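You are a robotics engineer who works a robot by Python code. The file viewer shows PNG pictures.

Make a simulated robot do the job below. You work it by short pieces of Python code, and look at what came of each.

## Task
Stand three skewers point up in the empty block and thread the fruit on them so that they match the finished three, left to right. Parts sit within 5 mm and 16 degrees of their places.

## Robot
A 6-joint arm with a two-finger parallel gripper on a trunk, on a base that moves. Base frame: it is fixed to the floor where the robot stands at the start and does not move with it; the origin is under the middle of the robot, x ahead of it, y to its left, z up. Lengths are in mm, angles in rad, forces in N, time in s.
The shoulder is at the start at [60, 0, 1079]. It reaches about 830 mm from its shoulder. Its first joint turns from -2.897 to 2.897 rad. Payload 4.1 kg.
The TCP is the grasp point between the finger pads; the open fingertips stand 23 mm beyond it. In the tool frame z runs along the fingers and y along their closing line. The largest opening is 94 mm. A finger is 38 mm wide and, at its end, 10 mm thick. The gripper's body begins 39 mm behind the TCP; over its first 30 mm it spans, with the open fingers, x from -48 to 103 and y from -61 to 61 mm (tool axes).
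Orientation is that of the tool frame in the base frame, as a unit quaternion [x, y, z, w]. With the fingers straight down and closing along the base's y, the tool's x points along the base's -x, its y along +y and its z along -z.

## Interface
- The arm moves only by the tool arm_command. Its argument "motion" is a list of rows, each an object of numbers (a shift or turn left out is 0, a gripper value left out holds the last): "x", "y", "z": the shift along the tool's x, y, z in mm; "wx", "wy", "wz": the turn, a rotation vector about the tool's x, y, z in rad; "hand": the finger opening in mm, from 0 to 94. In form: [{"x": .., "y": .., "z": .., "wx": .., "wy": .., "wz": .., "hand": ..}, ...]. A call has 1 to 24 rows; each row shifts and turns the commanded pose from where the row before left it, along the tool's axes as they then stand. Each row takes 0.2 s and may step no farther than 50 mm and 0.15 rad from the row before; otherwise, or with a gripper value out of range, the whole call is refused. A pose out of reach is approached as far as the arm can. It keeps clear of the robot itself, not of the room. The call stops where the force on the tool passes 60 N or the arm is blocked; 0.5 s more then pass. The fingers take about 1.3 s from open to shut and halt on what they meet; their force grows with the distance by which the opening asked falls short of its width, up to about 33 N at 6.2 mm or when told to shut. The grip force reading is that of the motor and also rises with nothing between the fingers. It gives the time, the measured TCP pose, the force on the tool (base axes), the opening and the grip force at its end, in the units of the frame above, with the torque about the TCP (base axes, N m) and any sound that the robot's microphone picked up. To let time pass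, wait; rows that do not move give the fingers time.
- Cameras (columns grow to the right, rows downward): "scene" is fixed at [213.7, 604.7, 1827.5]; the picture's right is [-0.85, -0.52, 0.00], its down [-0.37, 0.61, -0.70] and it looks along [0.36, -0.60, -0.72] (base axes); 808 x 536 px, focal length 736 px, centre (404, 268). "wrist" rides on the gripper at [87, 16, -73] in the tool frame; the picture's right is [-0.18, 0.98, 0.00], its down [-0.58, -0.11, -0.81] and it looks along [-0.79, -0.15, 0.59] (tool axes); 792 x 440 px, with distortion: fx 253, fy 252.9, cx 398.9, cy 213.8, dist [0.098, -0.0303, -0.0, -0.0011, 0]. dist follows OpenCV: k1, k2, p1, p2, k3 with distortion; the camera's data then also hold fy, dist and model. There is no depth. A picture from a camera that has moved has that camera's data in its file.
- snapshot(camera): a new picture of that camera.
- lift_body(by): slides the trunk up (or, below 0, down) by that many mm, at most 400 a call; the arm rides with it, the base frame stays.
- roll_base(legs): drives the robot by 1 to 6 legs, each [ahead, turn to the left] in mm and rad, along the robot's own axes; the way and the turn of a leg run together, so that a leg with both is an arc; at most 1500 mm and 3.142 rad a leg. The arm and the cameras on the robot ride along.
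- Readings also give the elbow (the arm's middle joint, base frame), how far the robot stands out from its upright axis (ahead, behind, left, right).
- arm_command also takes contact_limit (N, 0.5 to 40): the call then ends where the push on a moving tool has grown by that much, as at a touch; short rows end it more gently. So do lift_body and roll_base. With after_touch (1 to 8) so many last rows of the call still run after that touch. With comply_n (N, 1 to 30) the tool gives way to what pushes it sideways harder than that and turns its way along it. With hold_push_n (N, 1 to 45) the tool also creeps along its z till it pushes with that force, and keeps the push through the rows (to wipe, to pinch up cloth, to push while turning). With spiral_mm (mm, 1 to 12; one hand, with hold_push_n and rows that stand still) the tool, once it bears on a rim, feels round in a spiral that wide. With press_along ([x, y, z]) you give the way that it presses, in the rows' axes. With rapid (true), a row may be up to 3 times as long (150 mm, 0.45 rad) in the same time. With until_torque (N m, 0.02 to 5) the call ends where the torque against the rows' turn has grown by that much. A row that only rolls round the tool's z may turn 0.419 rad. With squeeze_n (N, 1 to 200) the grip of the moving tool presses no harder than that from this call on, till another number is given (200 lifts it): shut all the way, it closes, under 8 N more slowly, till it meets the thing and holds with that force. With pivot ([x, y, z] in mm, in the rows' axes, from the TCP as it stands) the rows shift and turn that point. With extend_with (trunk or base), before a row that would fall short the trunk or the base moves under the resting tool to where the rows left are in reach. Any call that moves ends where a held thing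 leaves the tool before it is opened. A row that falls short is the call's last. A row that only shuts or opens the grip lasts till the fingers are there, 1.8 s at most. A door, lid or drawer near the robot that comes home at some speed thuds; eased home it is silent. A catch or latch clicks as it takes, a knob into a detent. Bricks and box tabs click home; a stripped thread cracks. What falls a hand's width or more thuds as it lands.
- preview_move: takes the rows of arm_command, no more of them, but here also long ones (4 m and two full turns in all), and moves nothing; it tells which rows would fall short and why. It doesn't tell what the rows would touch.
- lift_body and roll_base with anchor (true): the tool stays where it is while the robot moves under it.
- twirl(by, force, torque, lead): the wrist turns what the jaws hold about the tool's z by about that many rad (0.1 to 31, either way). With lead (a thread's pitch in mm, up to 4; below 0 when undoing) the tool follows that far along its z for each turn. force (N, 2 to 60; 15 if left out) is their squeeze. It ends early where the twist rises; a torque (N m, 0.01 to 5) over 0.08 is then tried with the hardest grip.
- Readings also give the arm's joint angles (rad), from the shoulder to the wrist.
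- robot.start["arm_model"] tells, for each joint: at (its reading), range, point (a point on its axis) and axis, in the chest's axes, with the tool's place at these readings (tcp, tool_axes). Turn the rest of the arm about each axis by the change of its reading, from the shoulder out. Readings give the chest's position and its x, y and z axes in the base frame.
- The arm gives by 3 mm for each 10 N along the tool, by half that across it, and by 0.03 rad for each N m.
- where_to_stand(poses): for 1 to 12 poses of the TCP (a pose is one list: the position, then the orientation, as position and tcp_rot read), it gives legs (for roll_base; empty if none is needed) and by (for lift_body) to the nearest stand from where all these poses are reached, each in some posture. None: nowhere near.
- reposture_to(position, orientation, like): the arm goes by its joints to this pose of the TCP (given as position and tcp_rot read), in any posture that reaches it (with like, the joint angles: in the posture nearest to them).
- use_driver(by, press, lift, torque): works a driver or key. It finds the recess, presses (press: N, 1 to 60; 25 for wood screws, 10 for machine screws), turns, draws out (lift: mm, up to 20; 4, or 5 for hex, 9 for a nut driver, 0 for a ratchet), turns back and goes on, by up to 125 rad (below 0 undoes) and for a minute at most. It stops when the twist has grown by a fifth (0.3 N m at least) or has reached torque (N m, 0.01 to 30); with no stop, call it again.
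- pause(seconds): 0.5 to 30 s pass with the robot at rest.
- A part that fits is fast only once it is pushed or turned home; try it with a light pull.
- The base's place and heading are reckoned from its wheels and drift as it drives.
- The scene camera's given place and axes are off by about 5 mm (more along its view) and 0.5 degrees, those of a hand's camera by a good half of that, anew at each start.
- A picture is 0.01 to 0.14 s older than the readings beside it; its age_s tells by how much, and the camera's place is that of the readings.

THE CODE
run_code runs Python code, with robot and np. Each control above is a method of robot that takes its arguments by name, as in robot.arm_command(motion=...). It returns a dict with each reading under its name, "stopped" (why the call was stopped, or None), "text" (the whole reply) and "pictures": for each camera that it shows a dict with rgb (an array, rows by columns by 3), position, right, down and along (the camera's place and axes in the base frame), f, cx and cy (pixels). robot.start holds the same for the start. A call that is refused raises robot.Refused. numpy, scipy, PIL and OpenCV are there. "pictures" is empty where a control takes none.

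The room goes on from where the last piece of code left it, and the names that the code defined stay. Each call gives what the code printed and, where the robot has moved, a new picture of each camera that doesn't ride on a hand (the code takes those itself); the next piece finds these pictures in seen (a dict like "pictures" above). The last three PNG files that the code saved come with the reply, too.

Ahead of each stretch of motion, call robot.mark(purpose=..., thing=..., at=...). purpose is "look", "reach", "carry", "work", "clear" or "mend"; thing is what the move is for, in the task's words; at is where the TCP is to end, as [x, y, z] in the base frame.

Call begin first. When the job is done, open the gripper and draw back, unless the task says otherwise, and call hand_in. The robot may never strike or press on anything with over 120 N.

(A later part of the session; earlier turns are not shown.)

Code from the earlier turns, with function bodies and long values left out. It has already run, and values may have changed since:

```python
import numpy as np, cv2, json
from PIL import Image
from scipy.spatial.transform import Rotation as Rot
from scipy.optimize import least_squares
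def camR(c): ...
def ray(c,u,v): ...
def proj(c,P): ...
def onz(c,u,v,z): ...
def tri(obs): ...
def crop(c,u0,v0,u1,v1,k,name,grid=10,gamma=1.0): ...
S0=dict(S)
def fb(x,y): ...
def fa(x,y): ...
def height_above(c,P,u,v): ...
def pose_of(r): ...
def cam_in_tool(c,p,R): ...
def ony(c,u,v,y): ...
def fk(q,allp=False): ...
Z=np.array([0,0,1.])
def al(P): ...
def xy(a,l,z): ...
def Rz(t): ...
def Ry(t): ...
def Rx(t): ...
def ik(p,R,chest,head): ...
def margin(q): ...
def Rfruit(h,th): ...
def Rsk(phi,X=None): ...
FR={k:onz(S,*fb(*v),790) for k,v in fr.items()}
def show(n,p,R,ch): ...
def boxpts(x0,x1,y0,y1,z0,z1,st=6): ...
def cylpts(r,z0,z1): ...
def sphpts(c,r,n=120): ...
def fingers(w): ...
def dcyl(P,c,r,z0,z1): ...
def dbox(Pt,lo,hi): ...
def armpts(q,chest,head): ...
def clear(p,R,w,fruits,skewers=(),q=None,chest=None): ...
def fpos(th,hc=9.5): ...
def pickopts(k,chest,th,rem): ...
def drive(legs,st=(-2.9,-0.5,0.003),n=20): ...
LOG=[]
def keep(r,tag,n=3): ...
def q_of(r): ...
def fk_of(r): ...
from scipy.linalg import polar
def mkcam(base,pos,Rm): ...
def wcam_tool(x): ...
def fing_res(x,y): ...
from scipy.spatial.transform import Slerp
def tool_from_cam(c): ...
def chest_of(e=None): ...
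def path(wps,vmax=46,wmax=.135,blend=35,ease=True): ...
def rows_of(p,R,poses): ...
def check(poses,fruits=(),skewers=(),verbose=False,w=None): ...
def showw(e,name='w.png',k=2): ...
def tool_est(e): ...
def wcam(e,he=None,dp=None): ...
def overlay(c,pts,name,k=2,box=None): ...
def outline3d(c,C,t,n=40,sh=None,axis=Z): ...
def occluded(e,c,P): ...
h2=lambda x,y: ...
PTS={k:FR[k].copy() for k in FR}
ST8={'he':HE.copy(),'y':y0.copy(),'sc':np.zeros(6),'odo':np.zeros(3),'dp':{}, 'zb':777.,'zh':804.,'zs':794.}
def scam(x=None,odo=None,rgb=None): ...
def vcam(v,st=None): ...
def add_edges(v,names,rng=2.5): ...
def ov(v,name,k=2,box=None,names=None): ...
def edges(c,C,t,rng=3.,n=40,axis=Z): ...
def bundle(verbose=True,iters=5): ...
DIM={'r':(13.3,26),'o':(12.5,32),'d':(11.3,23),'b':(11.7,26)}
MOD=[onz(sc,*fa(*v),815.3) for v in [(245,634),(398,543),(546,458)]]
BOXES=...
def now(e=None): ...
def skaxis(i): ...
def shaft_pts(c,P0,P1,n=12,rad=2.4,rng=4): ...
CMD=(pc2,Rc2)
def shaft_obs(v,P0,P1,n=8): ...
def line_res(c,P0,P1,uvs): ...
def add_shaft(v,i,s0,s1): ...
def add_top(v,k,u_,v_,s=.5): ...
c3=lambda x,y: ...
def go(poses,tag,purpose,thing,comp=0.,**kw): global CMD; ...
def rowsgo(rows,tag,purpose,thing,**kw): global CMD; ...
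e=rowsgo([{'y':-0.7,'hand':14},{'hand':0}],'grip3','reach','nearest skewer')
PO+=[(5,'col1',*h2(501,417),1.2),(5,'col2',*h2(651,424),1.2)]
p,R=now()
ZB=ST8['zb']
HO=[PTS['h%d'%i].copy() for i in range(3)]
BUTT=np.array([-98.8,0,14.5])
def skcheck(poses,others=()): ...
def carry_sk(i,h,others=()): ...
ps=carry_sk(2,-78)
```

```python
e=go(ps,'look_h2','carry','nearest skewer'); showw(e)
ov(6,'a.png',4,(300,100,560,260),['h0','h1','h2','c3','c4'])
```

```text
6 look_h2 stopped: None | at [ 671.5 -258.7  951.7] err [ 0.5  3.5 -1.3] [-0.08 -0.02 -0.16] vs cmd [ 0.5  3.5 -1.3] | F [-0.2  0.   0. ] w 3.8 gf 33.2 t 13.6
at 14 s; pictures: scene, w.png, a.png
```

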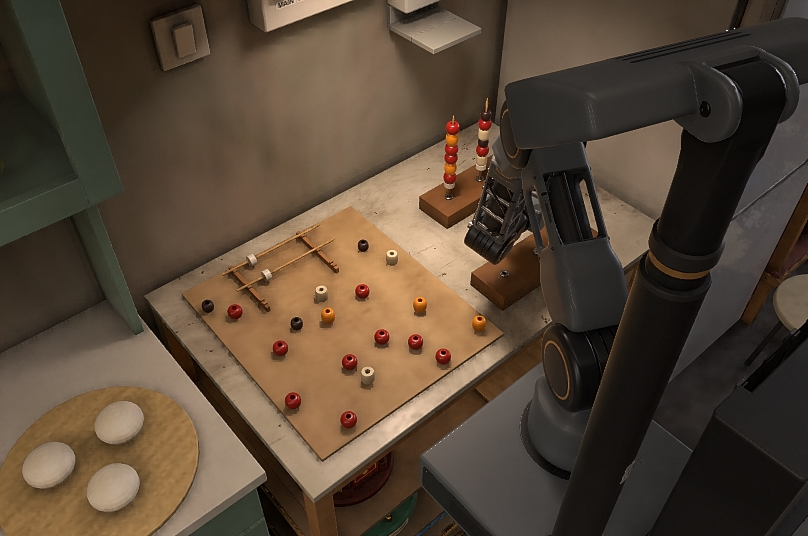

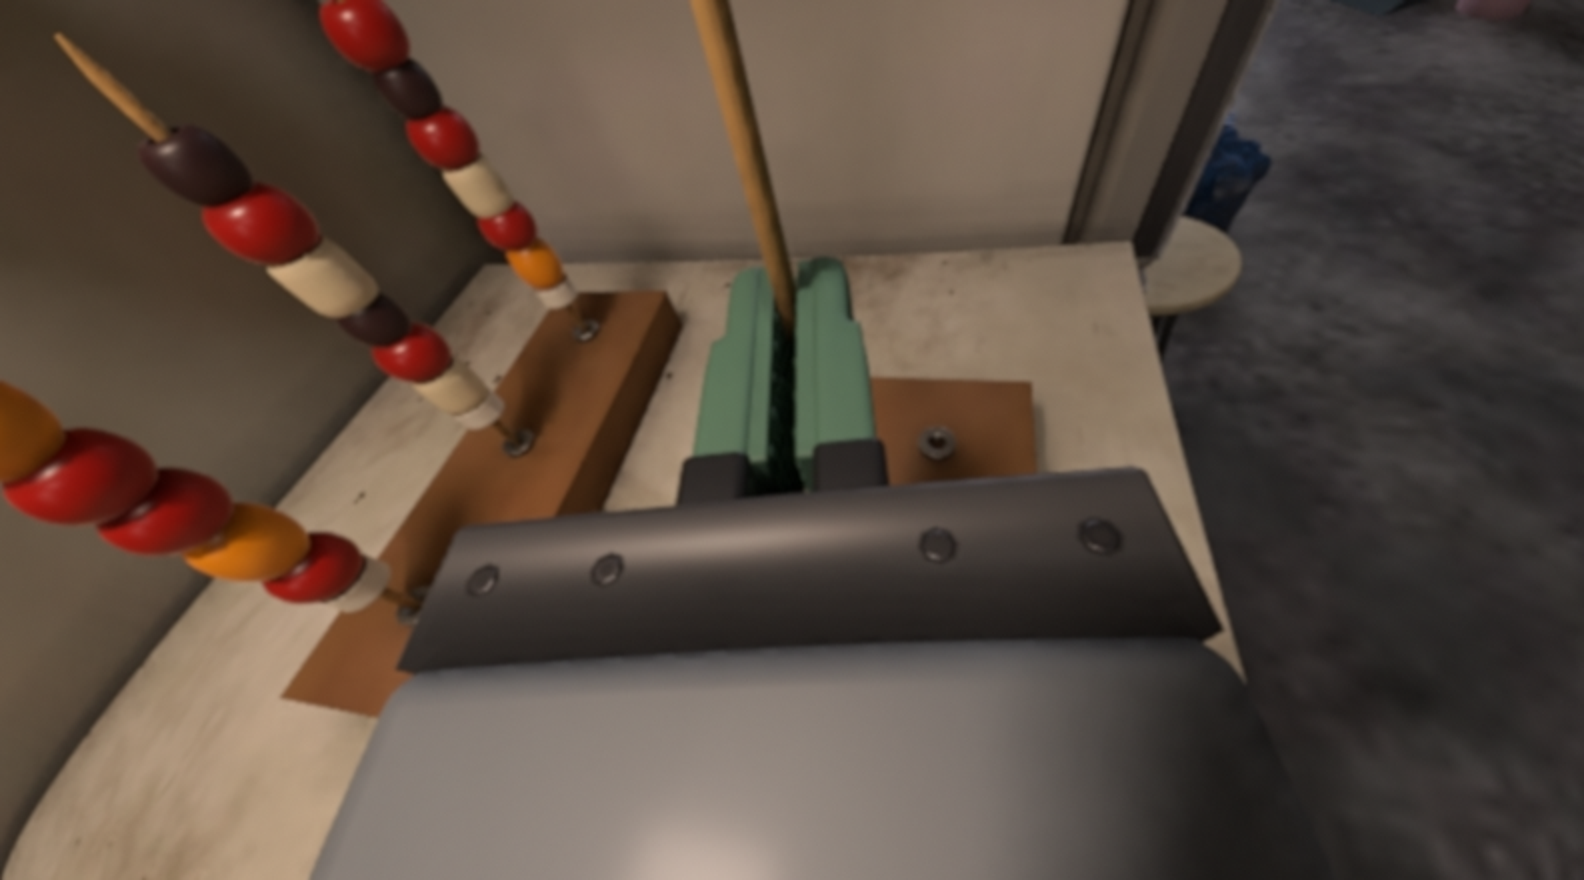

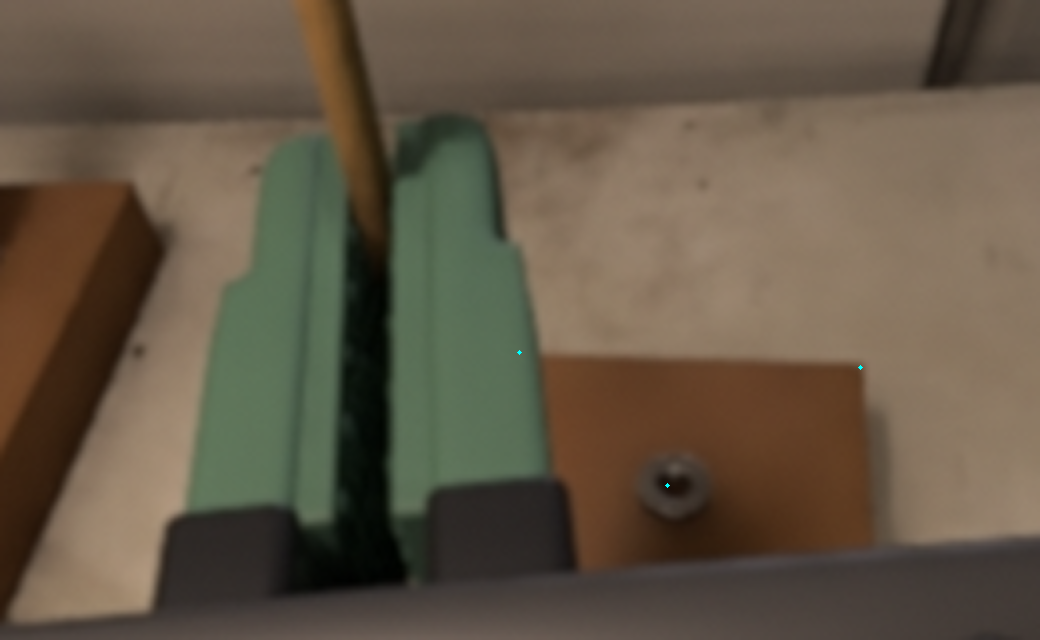

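```python
def cmpr(e):
    for n,(p,R) in {'cam':tool_from_cam(e['wrist']),'tcp':(e['p'],e['R']),'fk':fk_of(e['r'])}.items():
        print(n,al(p-e['cmd'][0]),np.degrees(al(Rot.from_matrix(R@e['cmd'][1].T).as_rotvec())))
cmpr(e)
s=robot.snapshot(camera='wrist'); print(s['text'],s['taken'],s['pictures']['wrist']['position'],e['wrist']['position'],np.abs(s['pictures']['wrist']['rgb'].astype(float)-e['wrist']['rgb']).mean())
c=vcam(6)
a=np.hstack([crop(c,450,203,486,239,14,None,5,.6),crop(c,241,203,277,239,14,None,5,.6),crop(c,275,147,311,183,14,None,5,.6)]); 
b=np.hstack([crop(c,498,173,534,209,14,None,5,.6),crop(c,315,130,351,166,14,None,5,.6),crop(c,125,330,161,366,14,None,5,.6)]); Image.fromarray(np.vstack([a,b])).save('a.png')
crop(S0,410,135,545,235,10,'b.png',gamma=.7)
```

```text
cam [ 1.86  4.49 -0.97] [-0.11 -0.11 -0.08]
tcp [ 0.41  3.32 -1.55] [-0.11 -0.03 -0.23]
fk [-0.77  2.68 -1.39] [-0.01  0.06 -0.18]
taken  [ 548.9 -382.1 1038.6] [ 548.9 -382.1 1038.6] 0.7743170339761248
at 14 s; pictures: a.png, b.png
```

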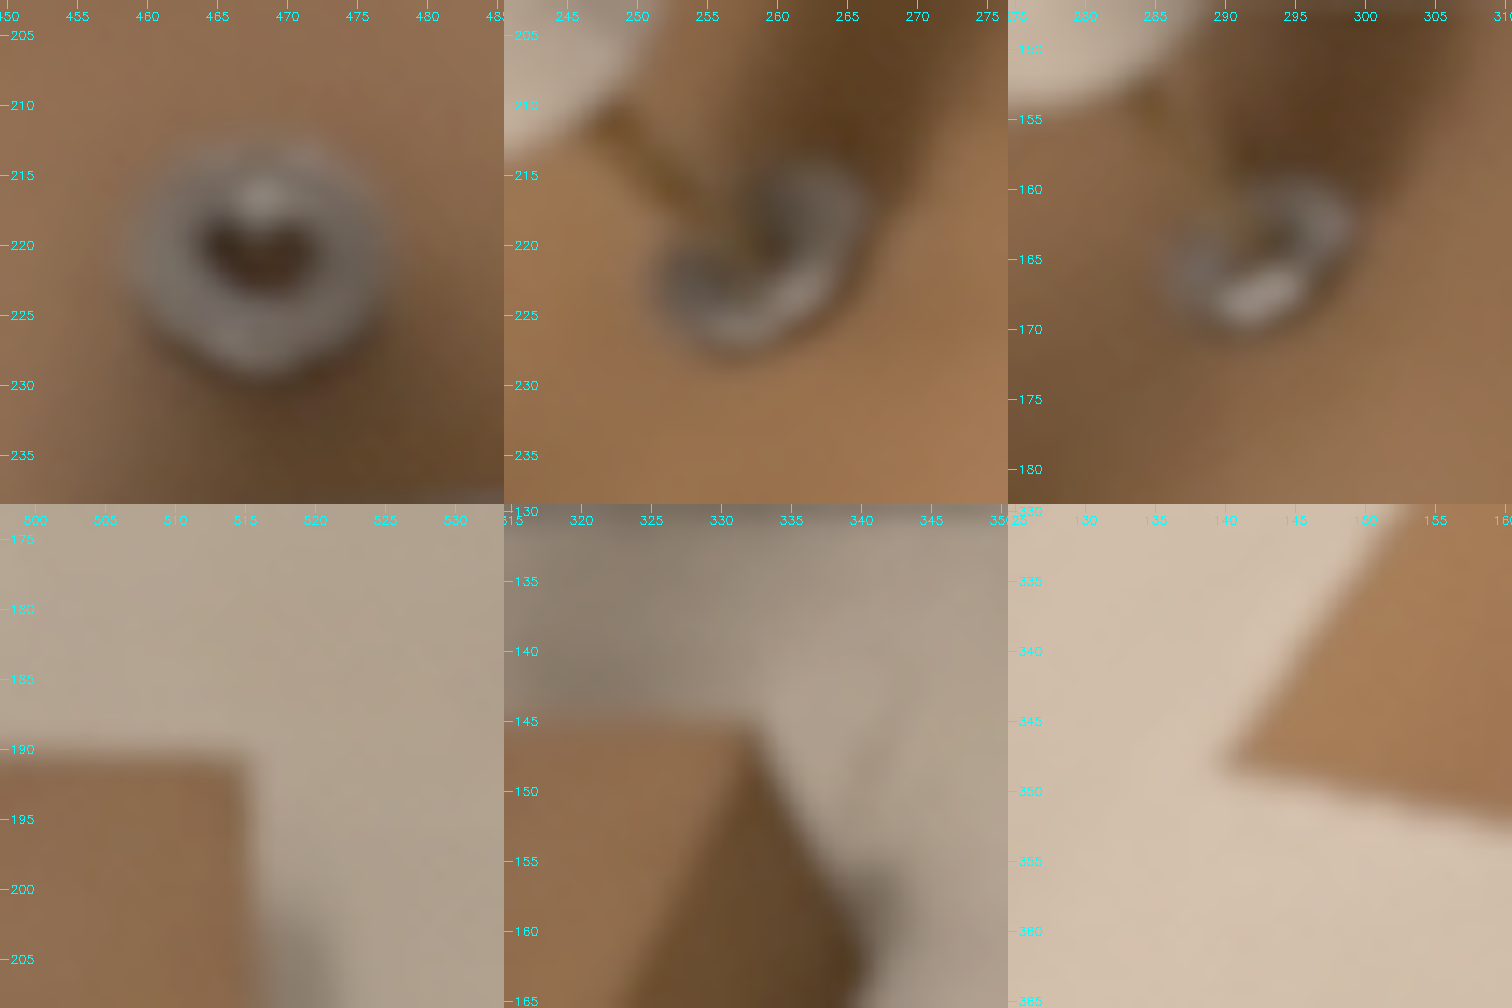

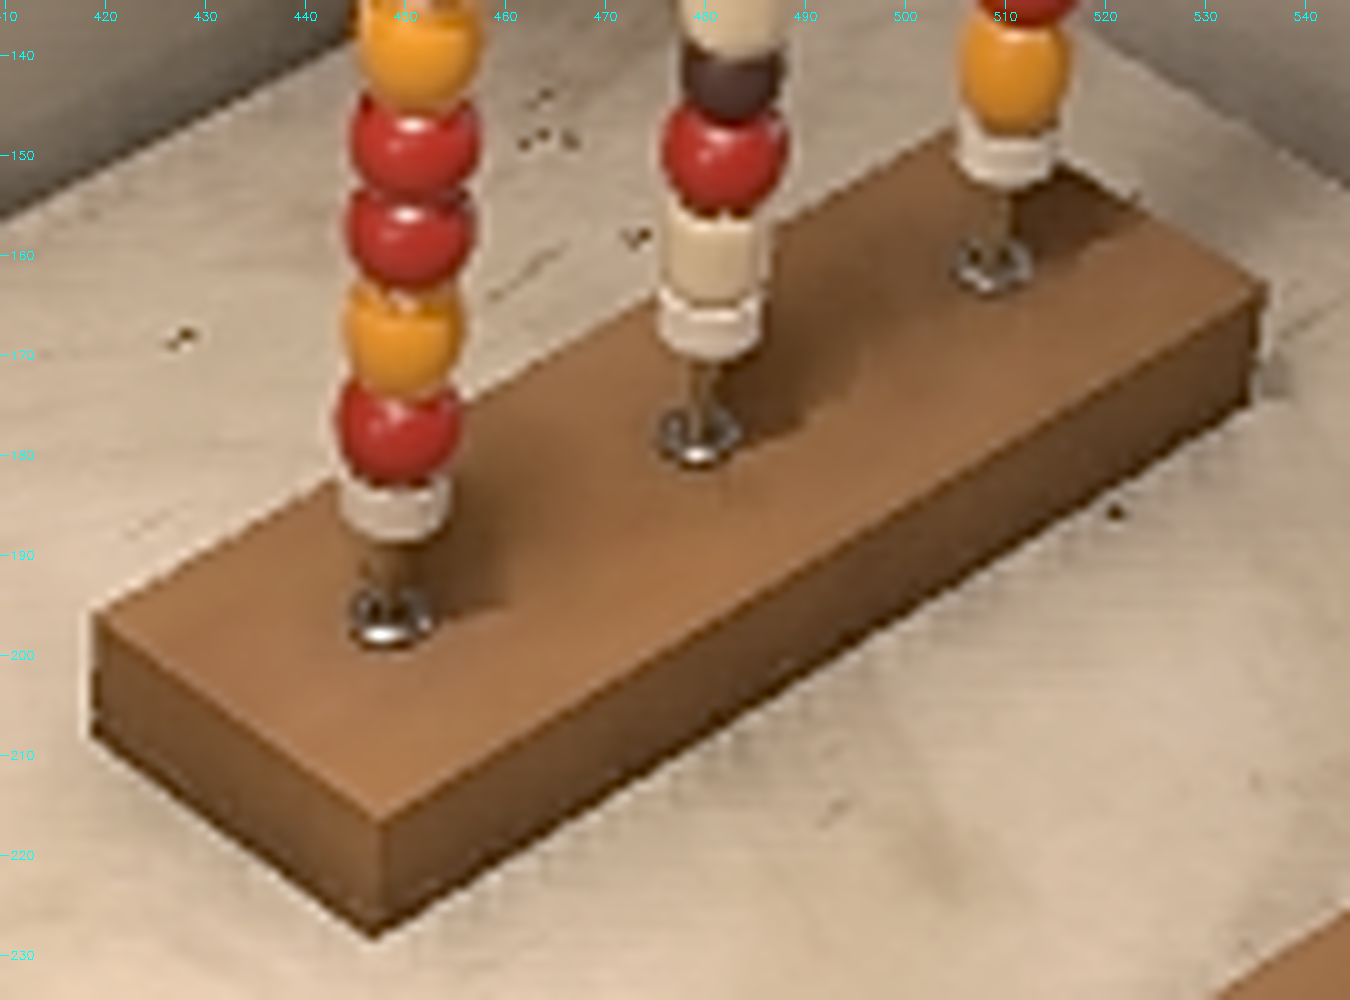

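```python
print(np.mean([cam_in_tool(g['wrist'],g['p'],g['R'])['position'] for g in LOG],0))
pgiven=np.array([87.,16.2,-72.9]); FKC=np.zeros(12)
def tool_from_cam(c):
    R=polar(camR(c).T@Rgiven)[0]; return c['position']-R@pgiven,R
Rgiven=polar(np.mean([camR(cam_in_tool(g['wrist'],g['p'],g['R'])) for g in LOG],0))[0]
def fk_of(r,x=None):
    x=FKC if x is None else x
    p,R=fk(q_of(r)+x[:6]); C=np.array(r['chest axes']).T; C=polar(C)[0]
    return C@(p+x[6:9]+R@x[9:12])+np.array(r['chest position']),C@R
def refit_fk():
    global FKC
    T=[]
    for g in LOG:
        pc,Rc=tool_from_cam(g['wrist']); T.append(((pc+g['p'])/2,Rot.from_matrix([Rc,g['R']]).mean().as_matrix()))
    def res(x):
        o=[x[:6]/.003,x[6:]/1.5]
        for g,(p,R) in zip(LOG,T):
            pf,Rf=fk_of(g['r'],x); o+=[(pf-p)/.6,Rot.from_matrix(Rf@R.T).as_rotvec()/.0012]
        return np.concatenate(o)
    f=least_squares(res,FKC,x_scale=[.003]*6+[1.5]*6); FKC=f.x; rr=f.fun[12:].reshape(-1,6)
    print('fk corr',(FKC[:6]*1000).round(1),FKC[6:].round(1),'rms',(rr[:,:3].std()*.6).round(2),np.degrees(rr[:,3:].std()*.0012).round(3))
    for g in LOG: g['pe'],g['Re']=tool_est(g)
refit_fk()
PO+=[(6,'h2',468.0,220.7,.4),(6,'c3',515.1,190.7,.5),(6,'hm1',258.7,221.2,.6),(6,'hm2',292.7,165.0,.6),(6,'cm3',333,145,.6),(6,'cm1',139.3,348.6,.6),
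     ('S','hm0',448.6,196.2,.3),('S','hm1',479.3,178.2,.3),('S','hm2',508.8,161.0,.3),('S','cm3',536.5,162.8,.5),('S','cm1',418.8,196,.5),('S','cm2',447.3,216.7,.5),
     (1,'hm0',*h2(872,468),1.),(1,'hm1',*h2(785,477),1.),(1,'hm2',*h2(703,486),1.),(1,'cm2',*h2(911,437),1.)]
sc=scam()
for v,k,u_,v_,s_ in PO:
    if k not in PTS and v=='S': PTS[k]=onz(sc,u_,v_,815)
ST8['dp'][6]=np.zeros(6); bundle()
print({k:al(v).round(1).tolist() for k,v in PTS.items() if k[0] in 'hc'}, ST8['sd']['P','h2'])
p,R=now(); print('hole in tool',R.T@(PTS['h2']-p),'tool-cmd',al(p-CMD[0]))
```

```text
[ 87.01  16.23 -72.44]
fk corr [-0.7  0.4 -1.5 -0.3  0.9  0.4] [ 0.9  0.8 -1.   0.6 -0.2  0.2] rms 0.36 0.055
it 3 he [ 85.38  15.6  -72.59] [ 0.13 -0.3   0.05] sd [0.24 0.17 0.59] [0.05 0.07 0.06] 
sc [-0.62  4.28  4.08] [-0.61 -0.    0.06] odo [3.72 2.42] -0.02 zb 785.1 zh 816.2 zs 803.7 [0.7  0.74 0.74] pad [ 18.02  21.43 -28.59]
{'r': [13.3, 13.3, 13.0], 'o': [12.7, 17.4, 16.4], 'd': [11.3, 12.7, 11.5], 'b': [11.6, 13.0, 13.0]}
{1: [-0.01, 1.32, 0.07, 0.02, 0.05, -0.02], 2: [-0.12, -0.88, 0.15, -0.01, 0.03, 0.06], 3: [0.01, -0.2, -0.01, 0.07, -0.04, 0.01], 4: [-0.13, 0.22, -0.21, 0.01, 0.02, -0.01], 5: [-0.06, -0.3, -0.29, -0.02, -0.03, 0.01], 6: [0.32, 0.17, 0.09, 0.0, -0.03, 0.02]}
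bad [] edge rms 0.48
{'h0': [644.6, -147.0, 816.2], 'h1': [644.3, -242.6, 816.3], 'h2': [643.8, -338.5, 816.3], 'c2': [599.0, -103.0, 814.4], 'c3': [599.2, -380.6, 815.0], 'c4': [687.4, -381.9, 815.2], 'c1': [687.6, -101.7, 814.8], 'col1': [1002.7, 200.0, 803.8], 'col2': [947.6, 200.6, 803.8], 'col3': [893.0, 201.3, 803.8], 'hm0': [883.5, -223.3, 816.2], 'hm1': [885.8, -318.0, 816.2], 'hm2': [887.3, -413.4, 816.2], 'cm3': [842.1, -457.2, 815.2], 'cm1': [926.7, -177.1, 814.5], 'cm2': [837.6, -178.0, 814.6]} [0.51 0.74 0.75]
hole in tool [-135.53   44.29   72.28] tool-cmd [ 1.12  3.76 -1.34]
at 14 s; pictures: none, as the robot has not moved
```

```python
HO=[PTS['h%d'%i].copy() for i in range(3)]
def slowend(ps,fr=(.6,.9)):
    "split the last step so that the hand eases in"
    (P0,R0_,h0),(P1,R1,h1)=ps[-2],ps[-1]; sl=Slerp([0,1],Rot.from_matrix([R0_,R1]))
    return ps[:-1]+[(P0+(P1-P0)*f,sl(f).as_matrix(),h1) for f in fr]+[ps[-1]]
Ri=Rfruit(-78,90); pin=HO[2]-Ri@BUTT
ps=slowend(path([(*CMD,0),(pin+Z*16,Ri,0),(pin+Z*7,Ri,0)],vmax=28,blend=12)); check(ps); skcheck(ps)
e=go(ps,'over_h2','carry','nearest skewer'); showw(e); cmpr(e)
```

```text
rows 6 joint margin 0.46 jump 0.07 end q [ 0.64  0.92  1.98 -2.4   1.39 -0.17] {'blk': 45, 'plate': 160, 'mod0': 168, 'mblk': 170, 'mod1': 192}
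skewer clearance {'blk': 7, 'mblk': 192, 'mod1': 228, 'mod2': 241}
7 over_h2 stopped: None | at [ 642.3 -322.5  921.5] err [ 1.53  1.83 -0.52] [-0.01 -0.12 -0.23] vs cmd [ 1.53  1.83 -0.52] | F [-0.2 -0.9 -0.2] w 3.8 gf 32.8 t 15.1
cam [ 1.57  0.99 -1.87] [ 0.02 -0.01 -0.26]
tcp [1.16 2.58 0.25] [ 0.03 -0.11 -0.23]
fk [1.84 1.91 0.07] [-0.08 -0.25 -0.22]
at 15 s; pictures: scene, w.png
```

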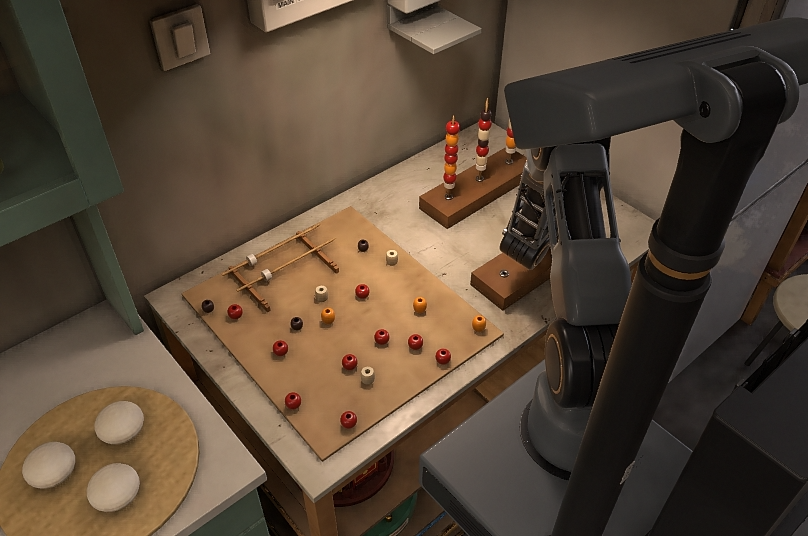

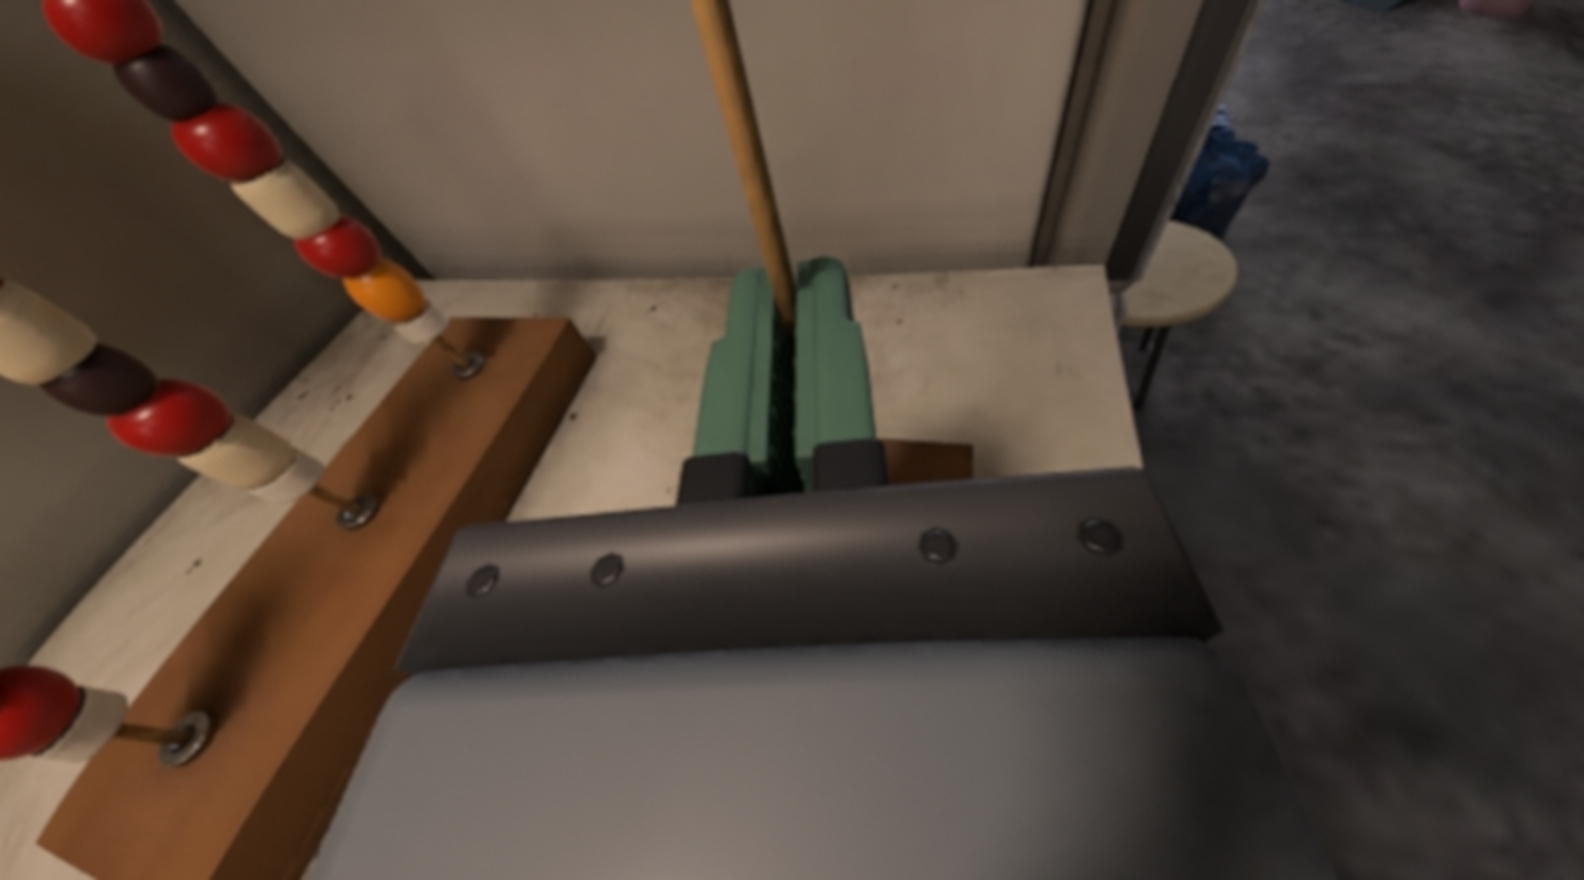

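```python
r=robot.pause(seconds=1.0); e=keep(r,'settle'); e['cmd']=CMD; now(e); cmpr(e); print(r['text']); print(LOG[7]['r']['joint angles'])
```

```text
cam [ 1.47  0.97 -1.99] [ 0.03 -0.01 -0.26]
tcp [1.2  2.49 0.15] [-0.04 -0.07 -0.28]
fk [1.84 1.91 0.07] [-0.08 -0.25 -0.22]
t: 16.1
position: [508.4, -507.2, 922.2]
tcp_rot: [-0.47, 0.528, -0.471, -0.528]
force: [0.0, 0.3, 0.1]
mean force: [0.4, -0.14, 0.04]
moment: [-0.02, -0.02, -0.01]
grip_width: 3.8
grasp_force: 32.9
joint angles: [0.637, 0.918, 0.0, 1.977, -2.393, 1.389, -0.164]
elbow: [457.2, -240.0, 1238.8]
trunk travel left (down, up): [-509.0, 81.0]
robot x, y, heading: [246.2, 0.9, -0.317]
stands out: [446.0, 263.0, 272.0, 428.0]
chest position: [245.4, 1.9, 1079.0]
chest axes: [[0.9508, -0.3099, 0.0], [0.3099, 0.9508, 0.0], [0.0, 0.0, 1.0]]
[0.637, 0.918, 0.0, 1.977, -2.393, 1.389, -0.164]
at 16 s; pictures: scene
```

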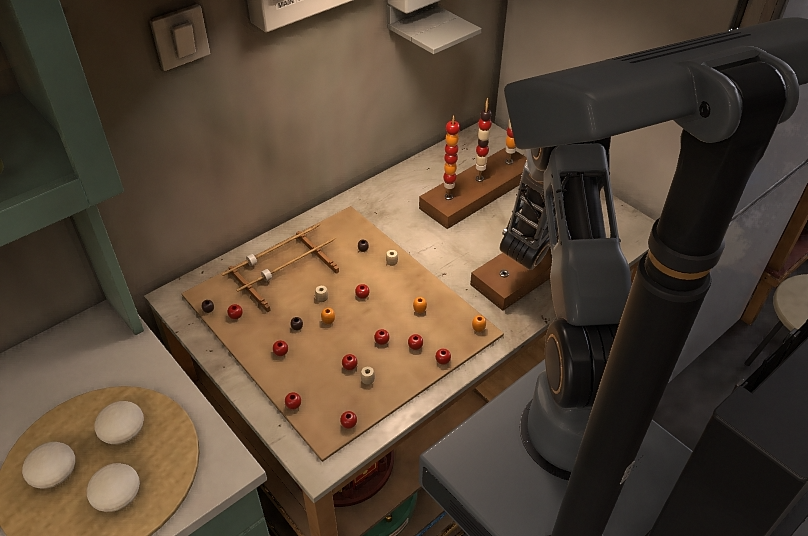

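```python
LOG.pop()
c=vcam(7)
def tiles(v,names,name='a.png',r=16,k=12,gamma=.6,per=4):
    c=vcam(v); T=[]
    for n in names:
        uv=proj(c,PTS[n] if isinstance(n,str) else n); u0,v0=int(round(uv[0]))-r,int(round(uv[1]))-r
        u0=min(max(u0,0),c['rgb'].shape[1]-2*r); v0=min(max(v0,0),c['rgb'].shape[0]-2*r)
        a=crop(c,u0,v0,u0+2*r,v0+2*r,k,None,5,gamma); x,y=int((uv[0]-u0+.5)*k),int((uv[1]-v0+.5)*k)
        cv2.drawMarker(a,(x,y),(0,255,0),cv2.MARKER_CROSS,14,1); cv2.putText(a,'%s %.1f %.1f'%(n if isinstance(n,str) else '',*uv),(60,2*r*k-8),0,.55,(0,255,0),1); T.append(a)
    while len(T)%per and len(T)>per: T.append(np.zeros_like(T[0]))
    Image.fromarray(np.vstack([np.hstack(T[i:i+per]) for i in range(0,len(T),per)])).save(name)
tiles(7,['c3','hm0','hm1','hm2','cm3','cm1'],per=3,k=14)
```

```text
at 16 s; pictures: a.png
```

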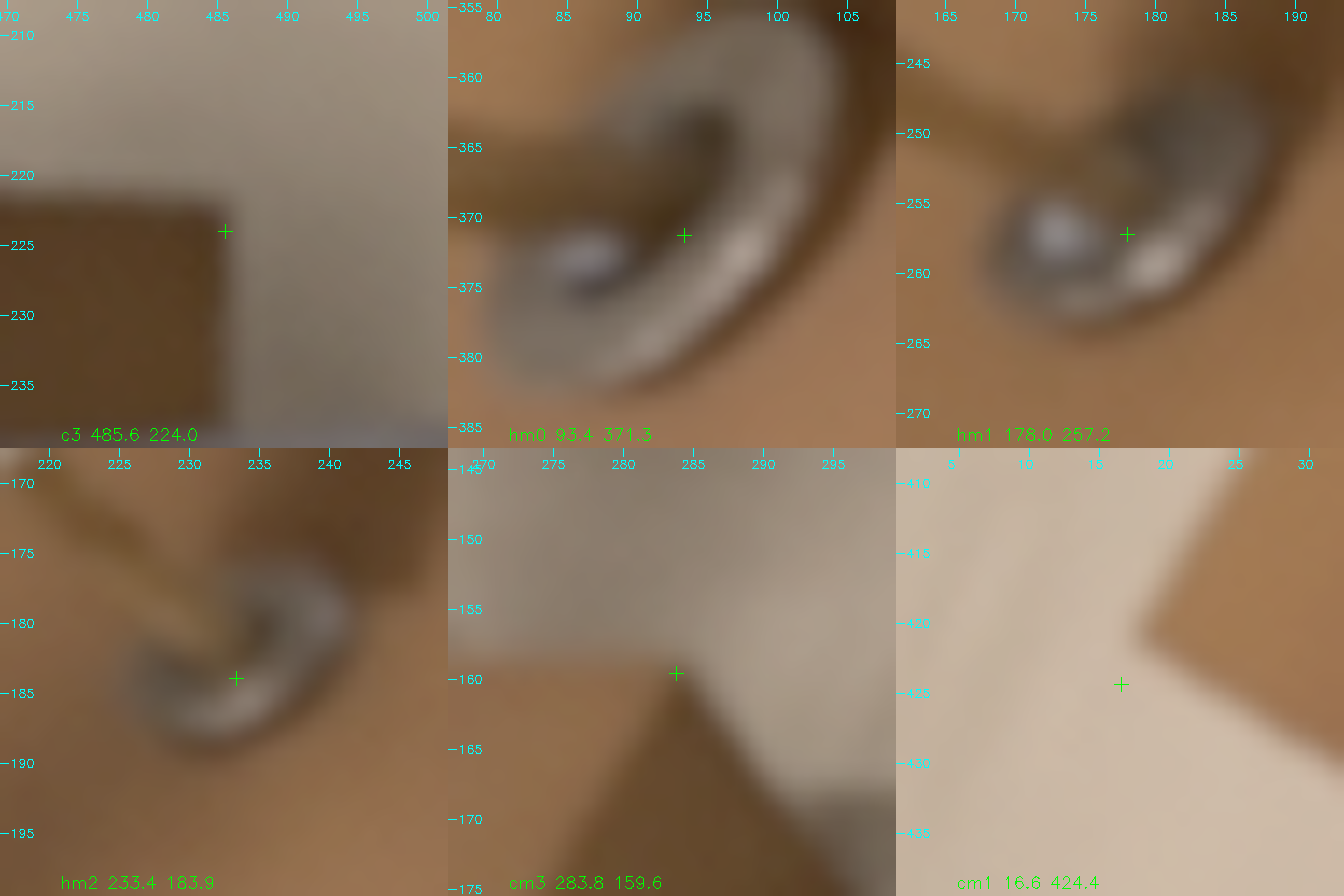

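```python
PO+=[(7,'c3',486.0,222.1,.5),(7,'hm0',92.6,368.9,1.),(7,'hm1',177.9,255.3,.7),(7,'hm2',233.6,182.3,.6),(7,'cm3',284.5,158.4,.6),(7,'cm1',17.6,421.5,1.)]
ST8['dp'][7]=np.zeros(6); bundle()
p,R=now(); print('butt-hole',al(p+R@BUTT-PTS['h2']),'tool-cmd',al(p-CMD[0]),np.degrees(al(Rot.from_matrix(R@CMD[1].T).as_rotvec())))
print(al(PTS['h2']))
for v in range(2,8):
    g=LOG[v]; p,R=now(g); print(v,al(tool_from_cam(g['wrist'])[0]-p),al(g['p']-p),al(fk_of(g['r'])[0]-p))
```

```text
it 3 he [ 85.38  15.6  -73.1 ] [ 0.13 -0.29  0.04] sd [0.24 0.16 0.55] [0.05 0.07 0.06] 
sc [-0.57  4.67  4.42] [-0.62 -0.    0.05] odo [3.72 2.41] -0.02 zb 785.6 zh 816.8 zs 804.2 [0.66 0.67 0.71] pad [ 18.03  20.96 -29.09]
{'r': [13.3, 13.3, 13.0], 'o': [12.7, 17.4, 16.4], 'd': [11.3, 12.7, 11.5], 'b': [11.6, 13.0, 13.0]}
{2: [-0.15, -0.87, 0.16, -0.0, 0.04, 0.06], 3: [0.02, -0.2, -0.01, 0.07, -0.04, 0.01], 4: [-0.12, 0.21, -0.21, 0.01, 0.02, -0.01], 5: [-0.05, -0.31, -0.29, -0.02, -0.03, 0.01], 6: [0.15, -0.28, 0.37, -0.03, -0.02, -0.01], 7: [0.19, 0.55, -0.32, 0.02, 0.0, 0.04]}
bad [] edge rms 0.48
butt-hole [1.82 2.4  5.6 ] tool-cmd [ 1.53  2.41 -0.84] [ 0.01 -0.11 -0.2 ]
[ 643.67 -338.48  816.81]
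2 [-0.25  0.76  0.16] [-0.2   0.69 -0.7 ] [0.07 1.15 0.06]
3 [ 0.56  0.03 -0.37] [-0.31  0.47  0.34] [-0.51  0.05  0.07]
4 [ 0.08  0.14 -0.01] [ 0.08 -0.78  0.16] [0.37 0.15 0.47]
5 [ 0.81  0.08 -0.27] [-0.72  0.92  0.99] [-0.24 -0.09  0.17]
6 [ 0.09  0.51 -0.25] [-0.69  0.04 -0.49] [-0.09  0.1  -0.38]
7 [ 0.04 -1.42 -1.03] [-0.37  0.17  1.09] [ 0.31 -0.5   0.91]
at 16 s; pictures: none, as the robot has not moved
```

```python
for v in (4,5):
    p,R=now(LOG[v]); print(R.T@(PTS['butt3']-p),R.T@(PTS['tip3']-p))
p,R=now(LOG[5]); p4,R4=now(LOG[4]); BUTT=np.array([(R.T@(PTS['butt3']-p))[0],0,.5*((R.T@(PTS['butt3']-p))[2]+(R4.T@(PTS['butt3']-p4))[2])]); print(BUTT)
HO=[PTS['h%d'%i].copy() for i in range(3)]
pin=HO[2]-Ri@BUTT; p,R=now()
ps=[(p+(pin+Z*2.5-p)*f,Ri,0) for f in (.7,1.)]
e=go(ps,'rim_h2','carry','nearest skewer',comp=1.); cmpr(e); p,R=now(); print('butt-hole',al(p+R@BUTT-PTS['h2']),e['r']['joint angles'])
tiles(8,['c3','hm0','hm1','hm2','cm3','cm1'],per=3,k=14)
```

```text
[-97.6   -0.68  13.39] [135.29  -0.5   13.95]
[-98.45  -0.31  13.17] [134.44   0.09  12.1 ]
[-98.45   0.    13.28]
8 rim_h2 stopped: None | at [ 640.  -326.2  917.9] err [-0.87 -0.69  0.11] [ 0.02 -0.07  0.35] vs cmd [ 0.66  1.72 -0.73] | F [-0.  -0.3 -0.4] w 3.8 gf 32.9 t 16.8
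cam [ 1.26  2.09 -1.21] [ 0.03 -0.15  0.19]
tcp [-0.25  1.02 -0.2 ] [ 0.04 -0.22  0.15]
fk [ 0.97  2.06 -0.78] [ 0.02 -0.19  0.12]
butt-hole [-0.66 -0.63  2.61] [0.651, 0.929, 0.0, 1.974, -2.417, 1.389, -0.157]
at 17 s; pictures: scene, a.png
```

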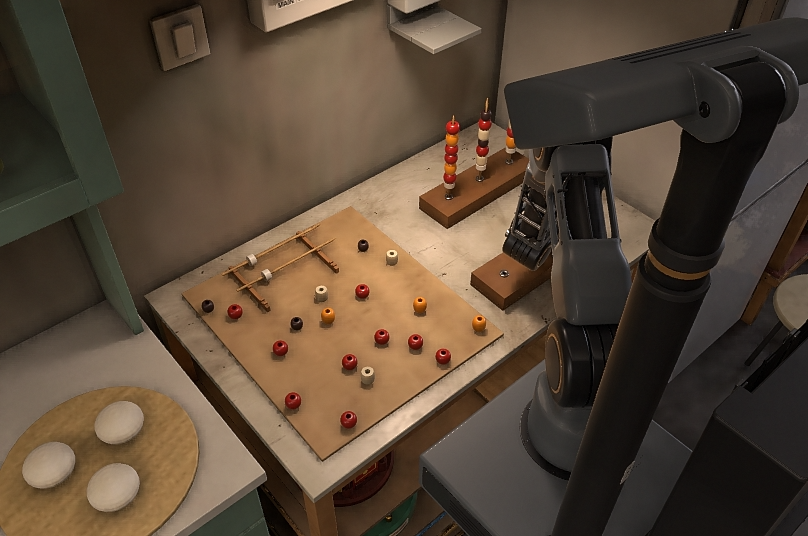

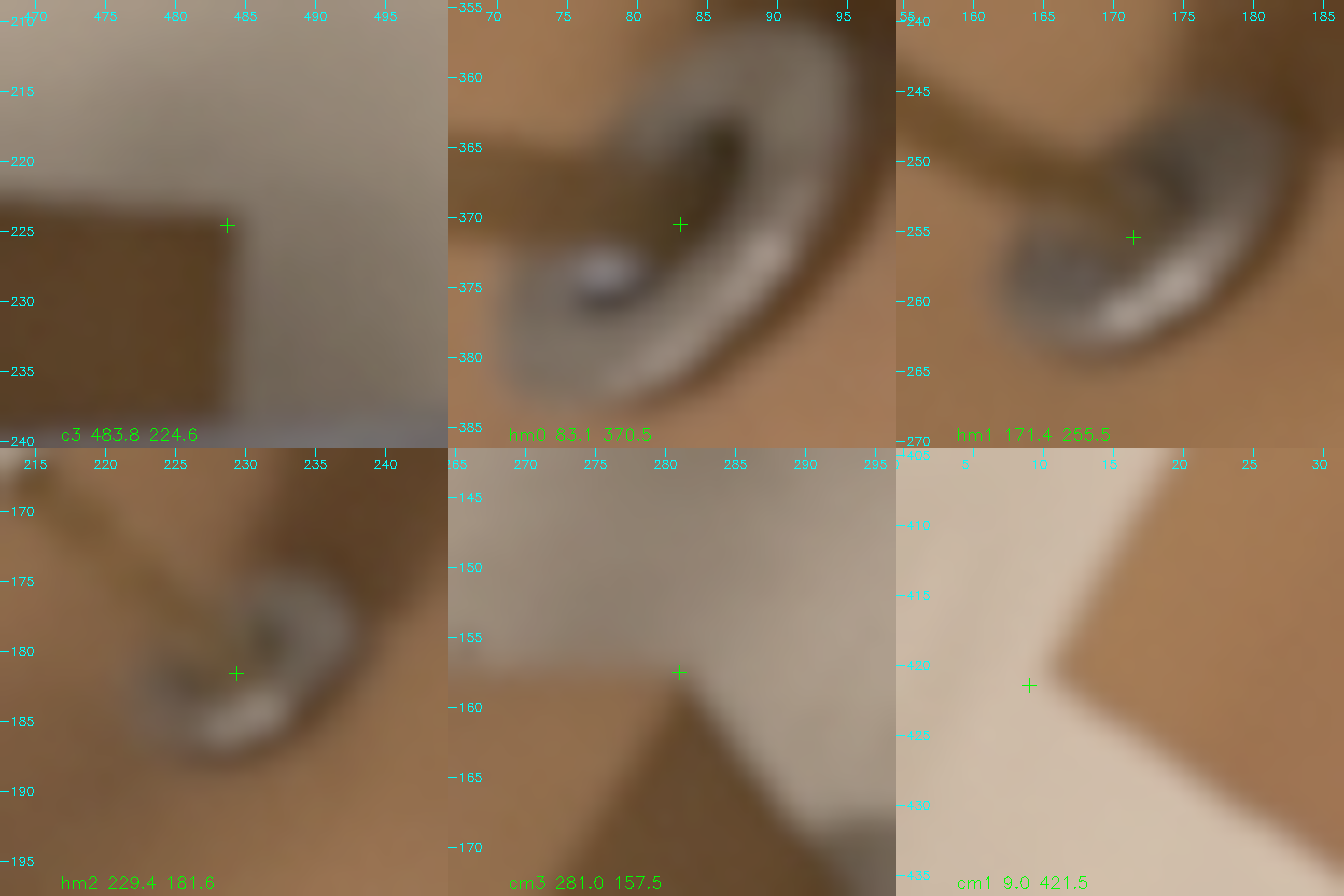

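```python
pc,Rc=CMD
ps=[(pc+xy(.4,.3,0)-Z*d,Rc,0) for d in (3,6,10,14,18,22,25,28,30,32,34,36,38)]
e=go(ps,'ins_h2','carry','nearest skewer',contact_limit=5); p,R=now(); print('butt-hole',al(p+R@BUTT-PTS['h2']),e['r']['moment']); showw(e)
```

```text
9 ins_h2 stopped: stopped in row 12: the force on the tool changed by as much as was asked; the commanded pose now lies on the row's line, as far along as the tool got | at [ 641.  -326.3  885.8] err [1.17 1.29 5.2 ] [-0.01 -0.13  0.11] vs cmd [0. 0. 0.] | F [ 0.9  0.8 -0.1] w 3.8 gf 33.1 t 19.7
["stopped in row 12: the force on the tool changed by as much as was asked; the commanded pose now lies on the row's line, as far along as the tool got"]
butt-hole [  0.15  -0.84 -29.45] [-0.04, 0.02, -0.01]
at 20 s; pictures: scene, w.png
```

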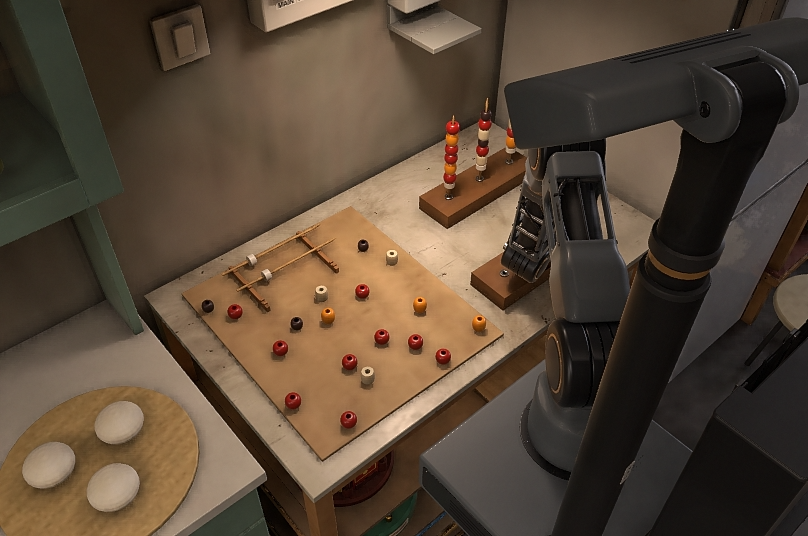

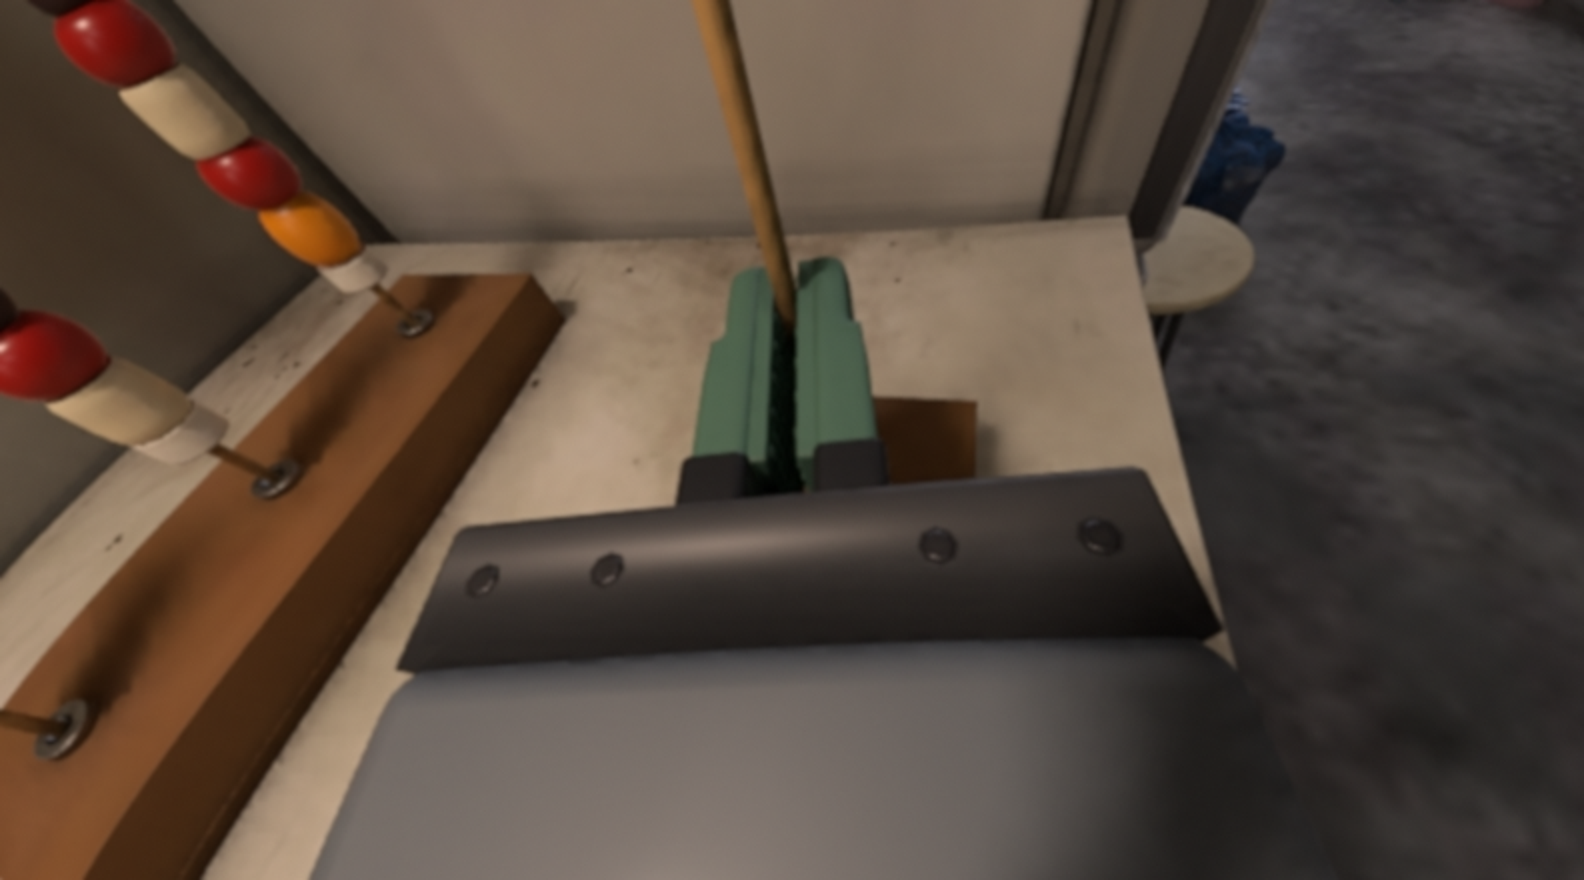

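```python
def on_path(pts,p):
    best=None
    for a,b in zip(pts[:-1],pts[1:]):
        d=b-a; t=np.clip((p-a)@d/max(d@d,1e-9),0,1); q=a+t*d; r=np.linalg.norm(q-p)
        if best is None or r<best[0]: best=(r,q)
    return best[1]
STD=('t','position','tcp_rot','force','moment','grip_width','grasp_force','joint angles','elbow','trunk travel left (down, up)','robot x, y, heading','stands out','chest position','chest axes',"joints allow a turn about the tool's z of")
def go(poses,tag,purpose,thing,comp=0.,**kw):
    global CMD
    p,R=now(); dp=(CMD[0]-p)*comp
    ps=[(P+dp,Q,h) for P,Q,h in poses]; rows=rows_of(*CMD,ps)
    robot.mark(purpose=purpose,thing=thing,at=[round(float(v),1) for v in poses[-1][0]])
    r=robot.arm_command(motion=rows,**kw); e=keep(r,tag); e['aim']=poses[-1]; p,R=now(e)
    CMD=(ps[-1][0],ps[-1][1]) if not r['stopped'] else (on_path([CMD[0]]+[x[0] for x in ps],p),ps[-1][1]); e['cmd']=CMD
    print(len(LOG)-1,tag,'| at',al(p).round(1),'err',al(p-poses[-1][0]).round(2),np.degrees(al(Rot.from_matrix(R@poses[-1][1].T).as_rotvec())).round(2),'vs cmd',al(p-CMD[0]).round(2),'| F',al(r['force']).round(1),'w',r['grip_width'],'gf',r['grasp_force'],'t',r['t'])
    extra=[l for l in r['text'].split('\n') if l.split(':')[0] not in STD]
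    if extra: print(extra)
    return e
p,R=now(); CMD=(on_path([x[0] for x in ps],p),Rc); LOG[9]['cmd']=CMD
def release_sk(tag,thing):
    p,R=CMD; Hh=R[:,2]
    ps=[(p,R,26)]+path([(p,R,26),(p-30*Hh,R,28),(p-75*Hh+Z*25,R,28)],vmax=30,blend=12)
    check(ps); return go(ps,tag,'clear',thing)
e=release_sk('clear_h2','first skewer'); showw(e)
```

```text
rows 5 joint margin 0.42 jump 0.08 end q [ 0.5   0.91  2.14 -2.28  1.51 -0.07] {'blk': 8, 'plate': 115, 'mblk': 166, 'column': 173, 'mod1': 200}
10 clear_h2 | at [ 624.3 -252.1  911.3] err [0.4  2.23 0.46] [-0.23  0.2   0.11] vs cmd [0.4  2.23 0.46] | F [-0.4 -1.2 -0.5] w 27.7 gf 0.0 t 21.8
at 22 s; pictures: scene, w.png
```

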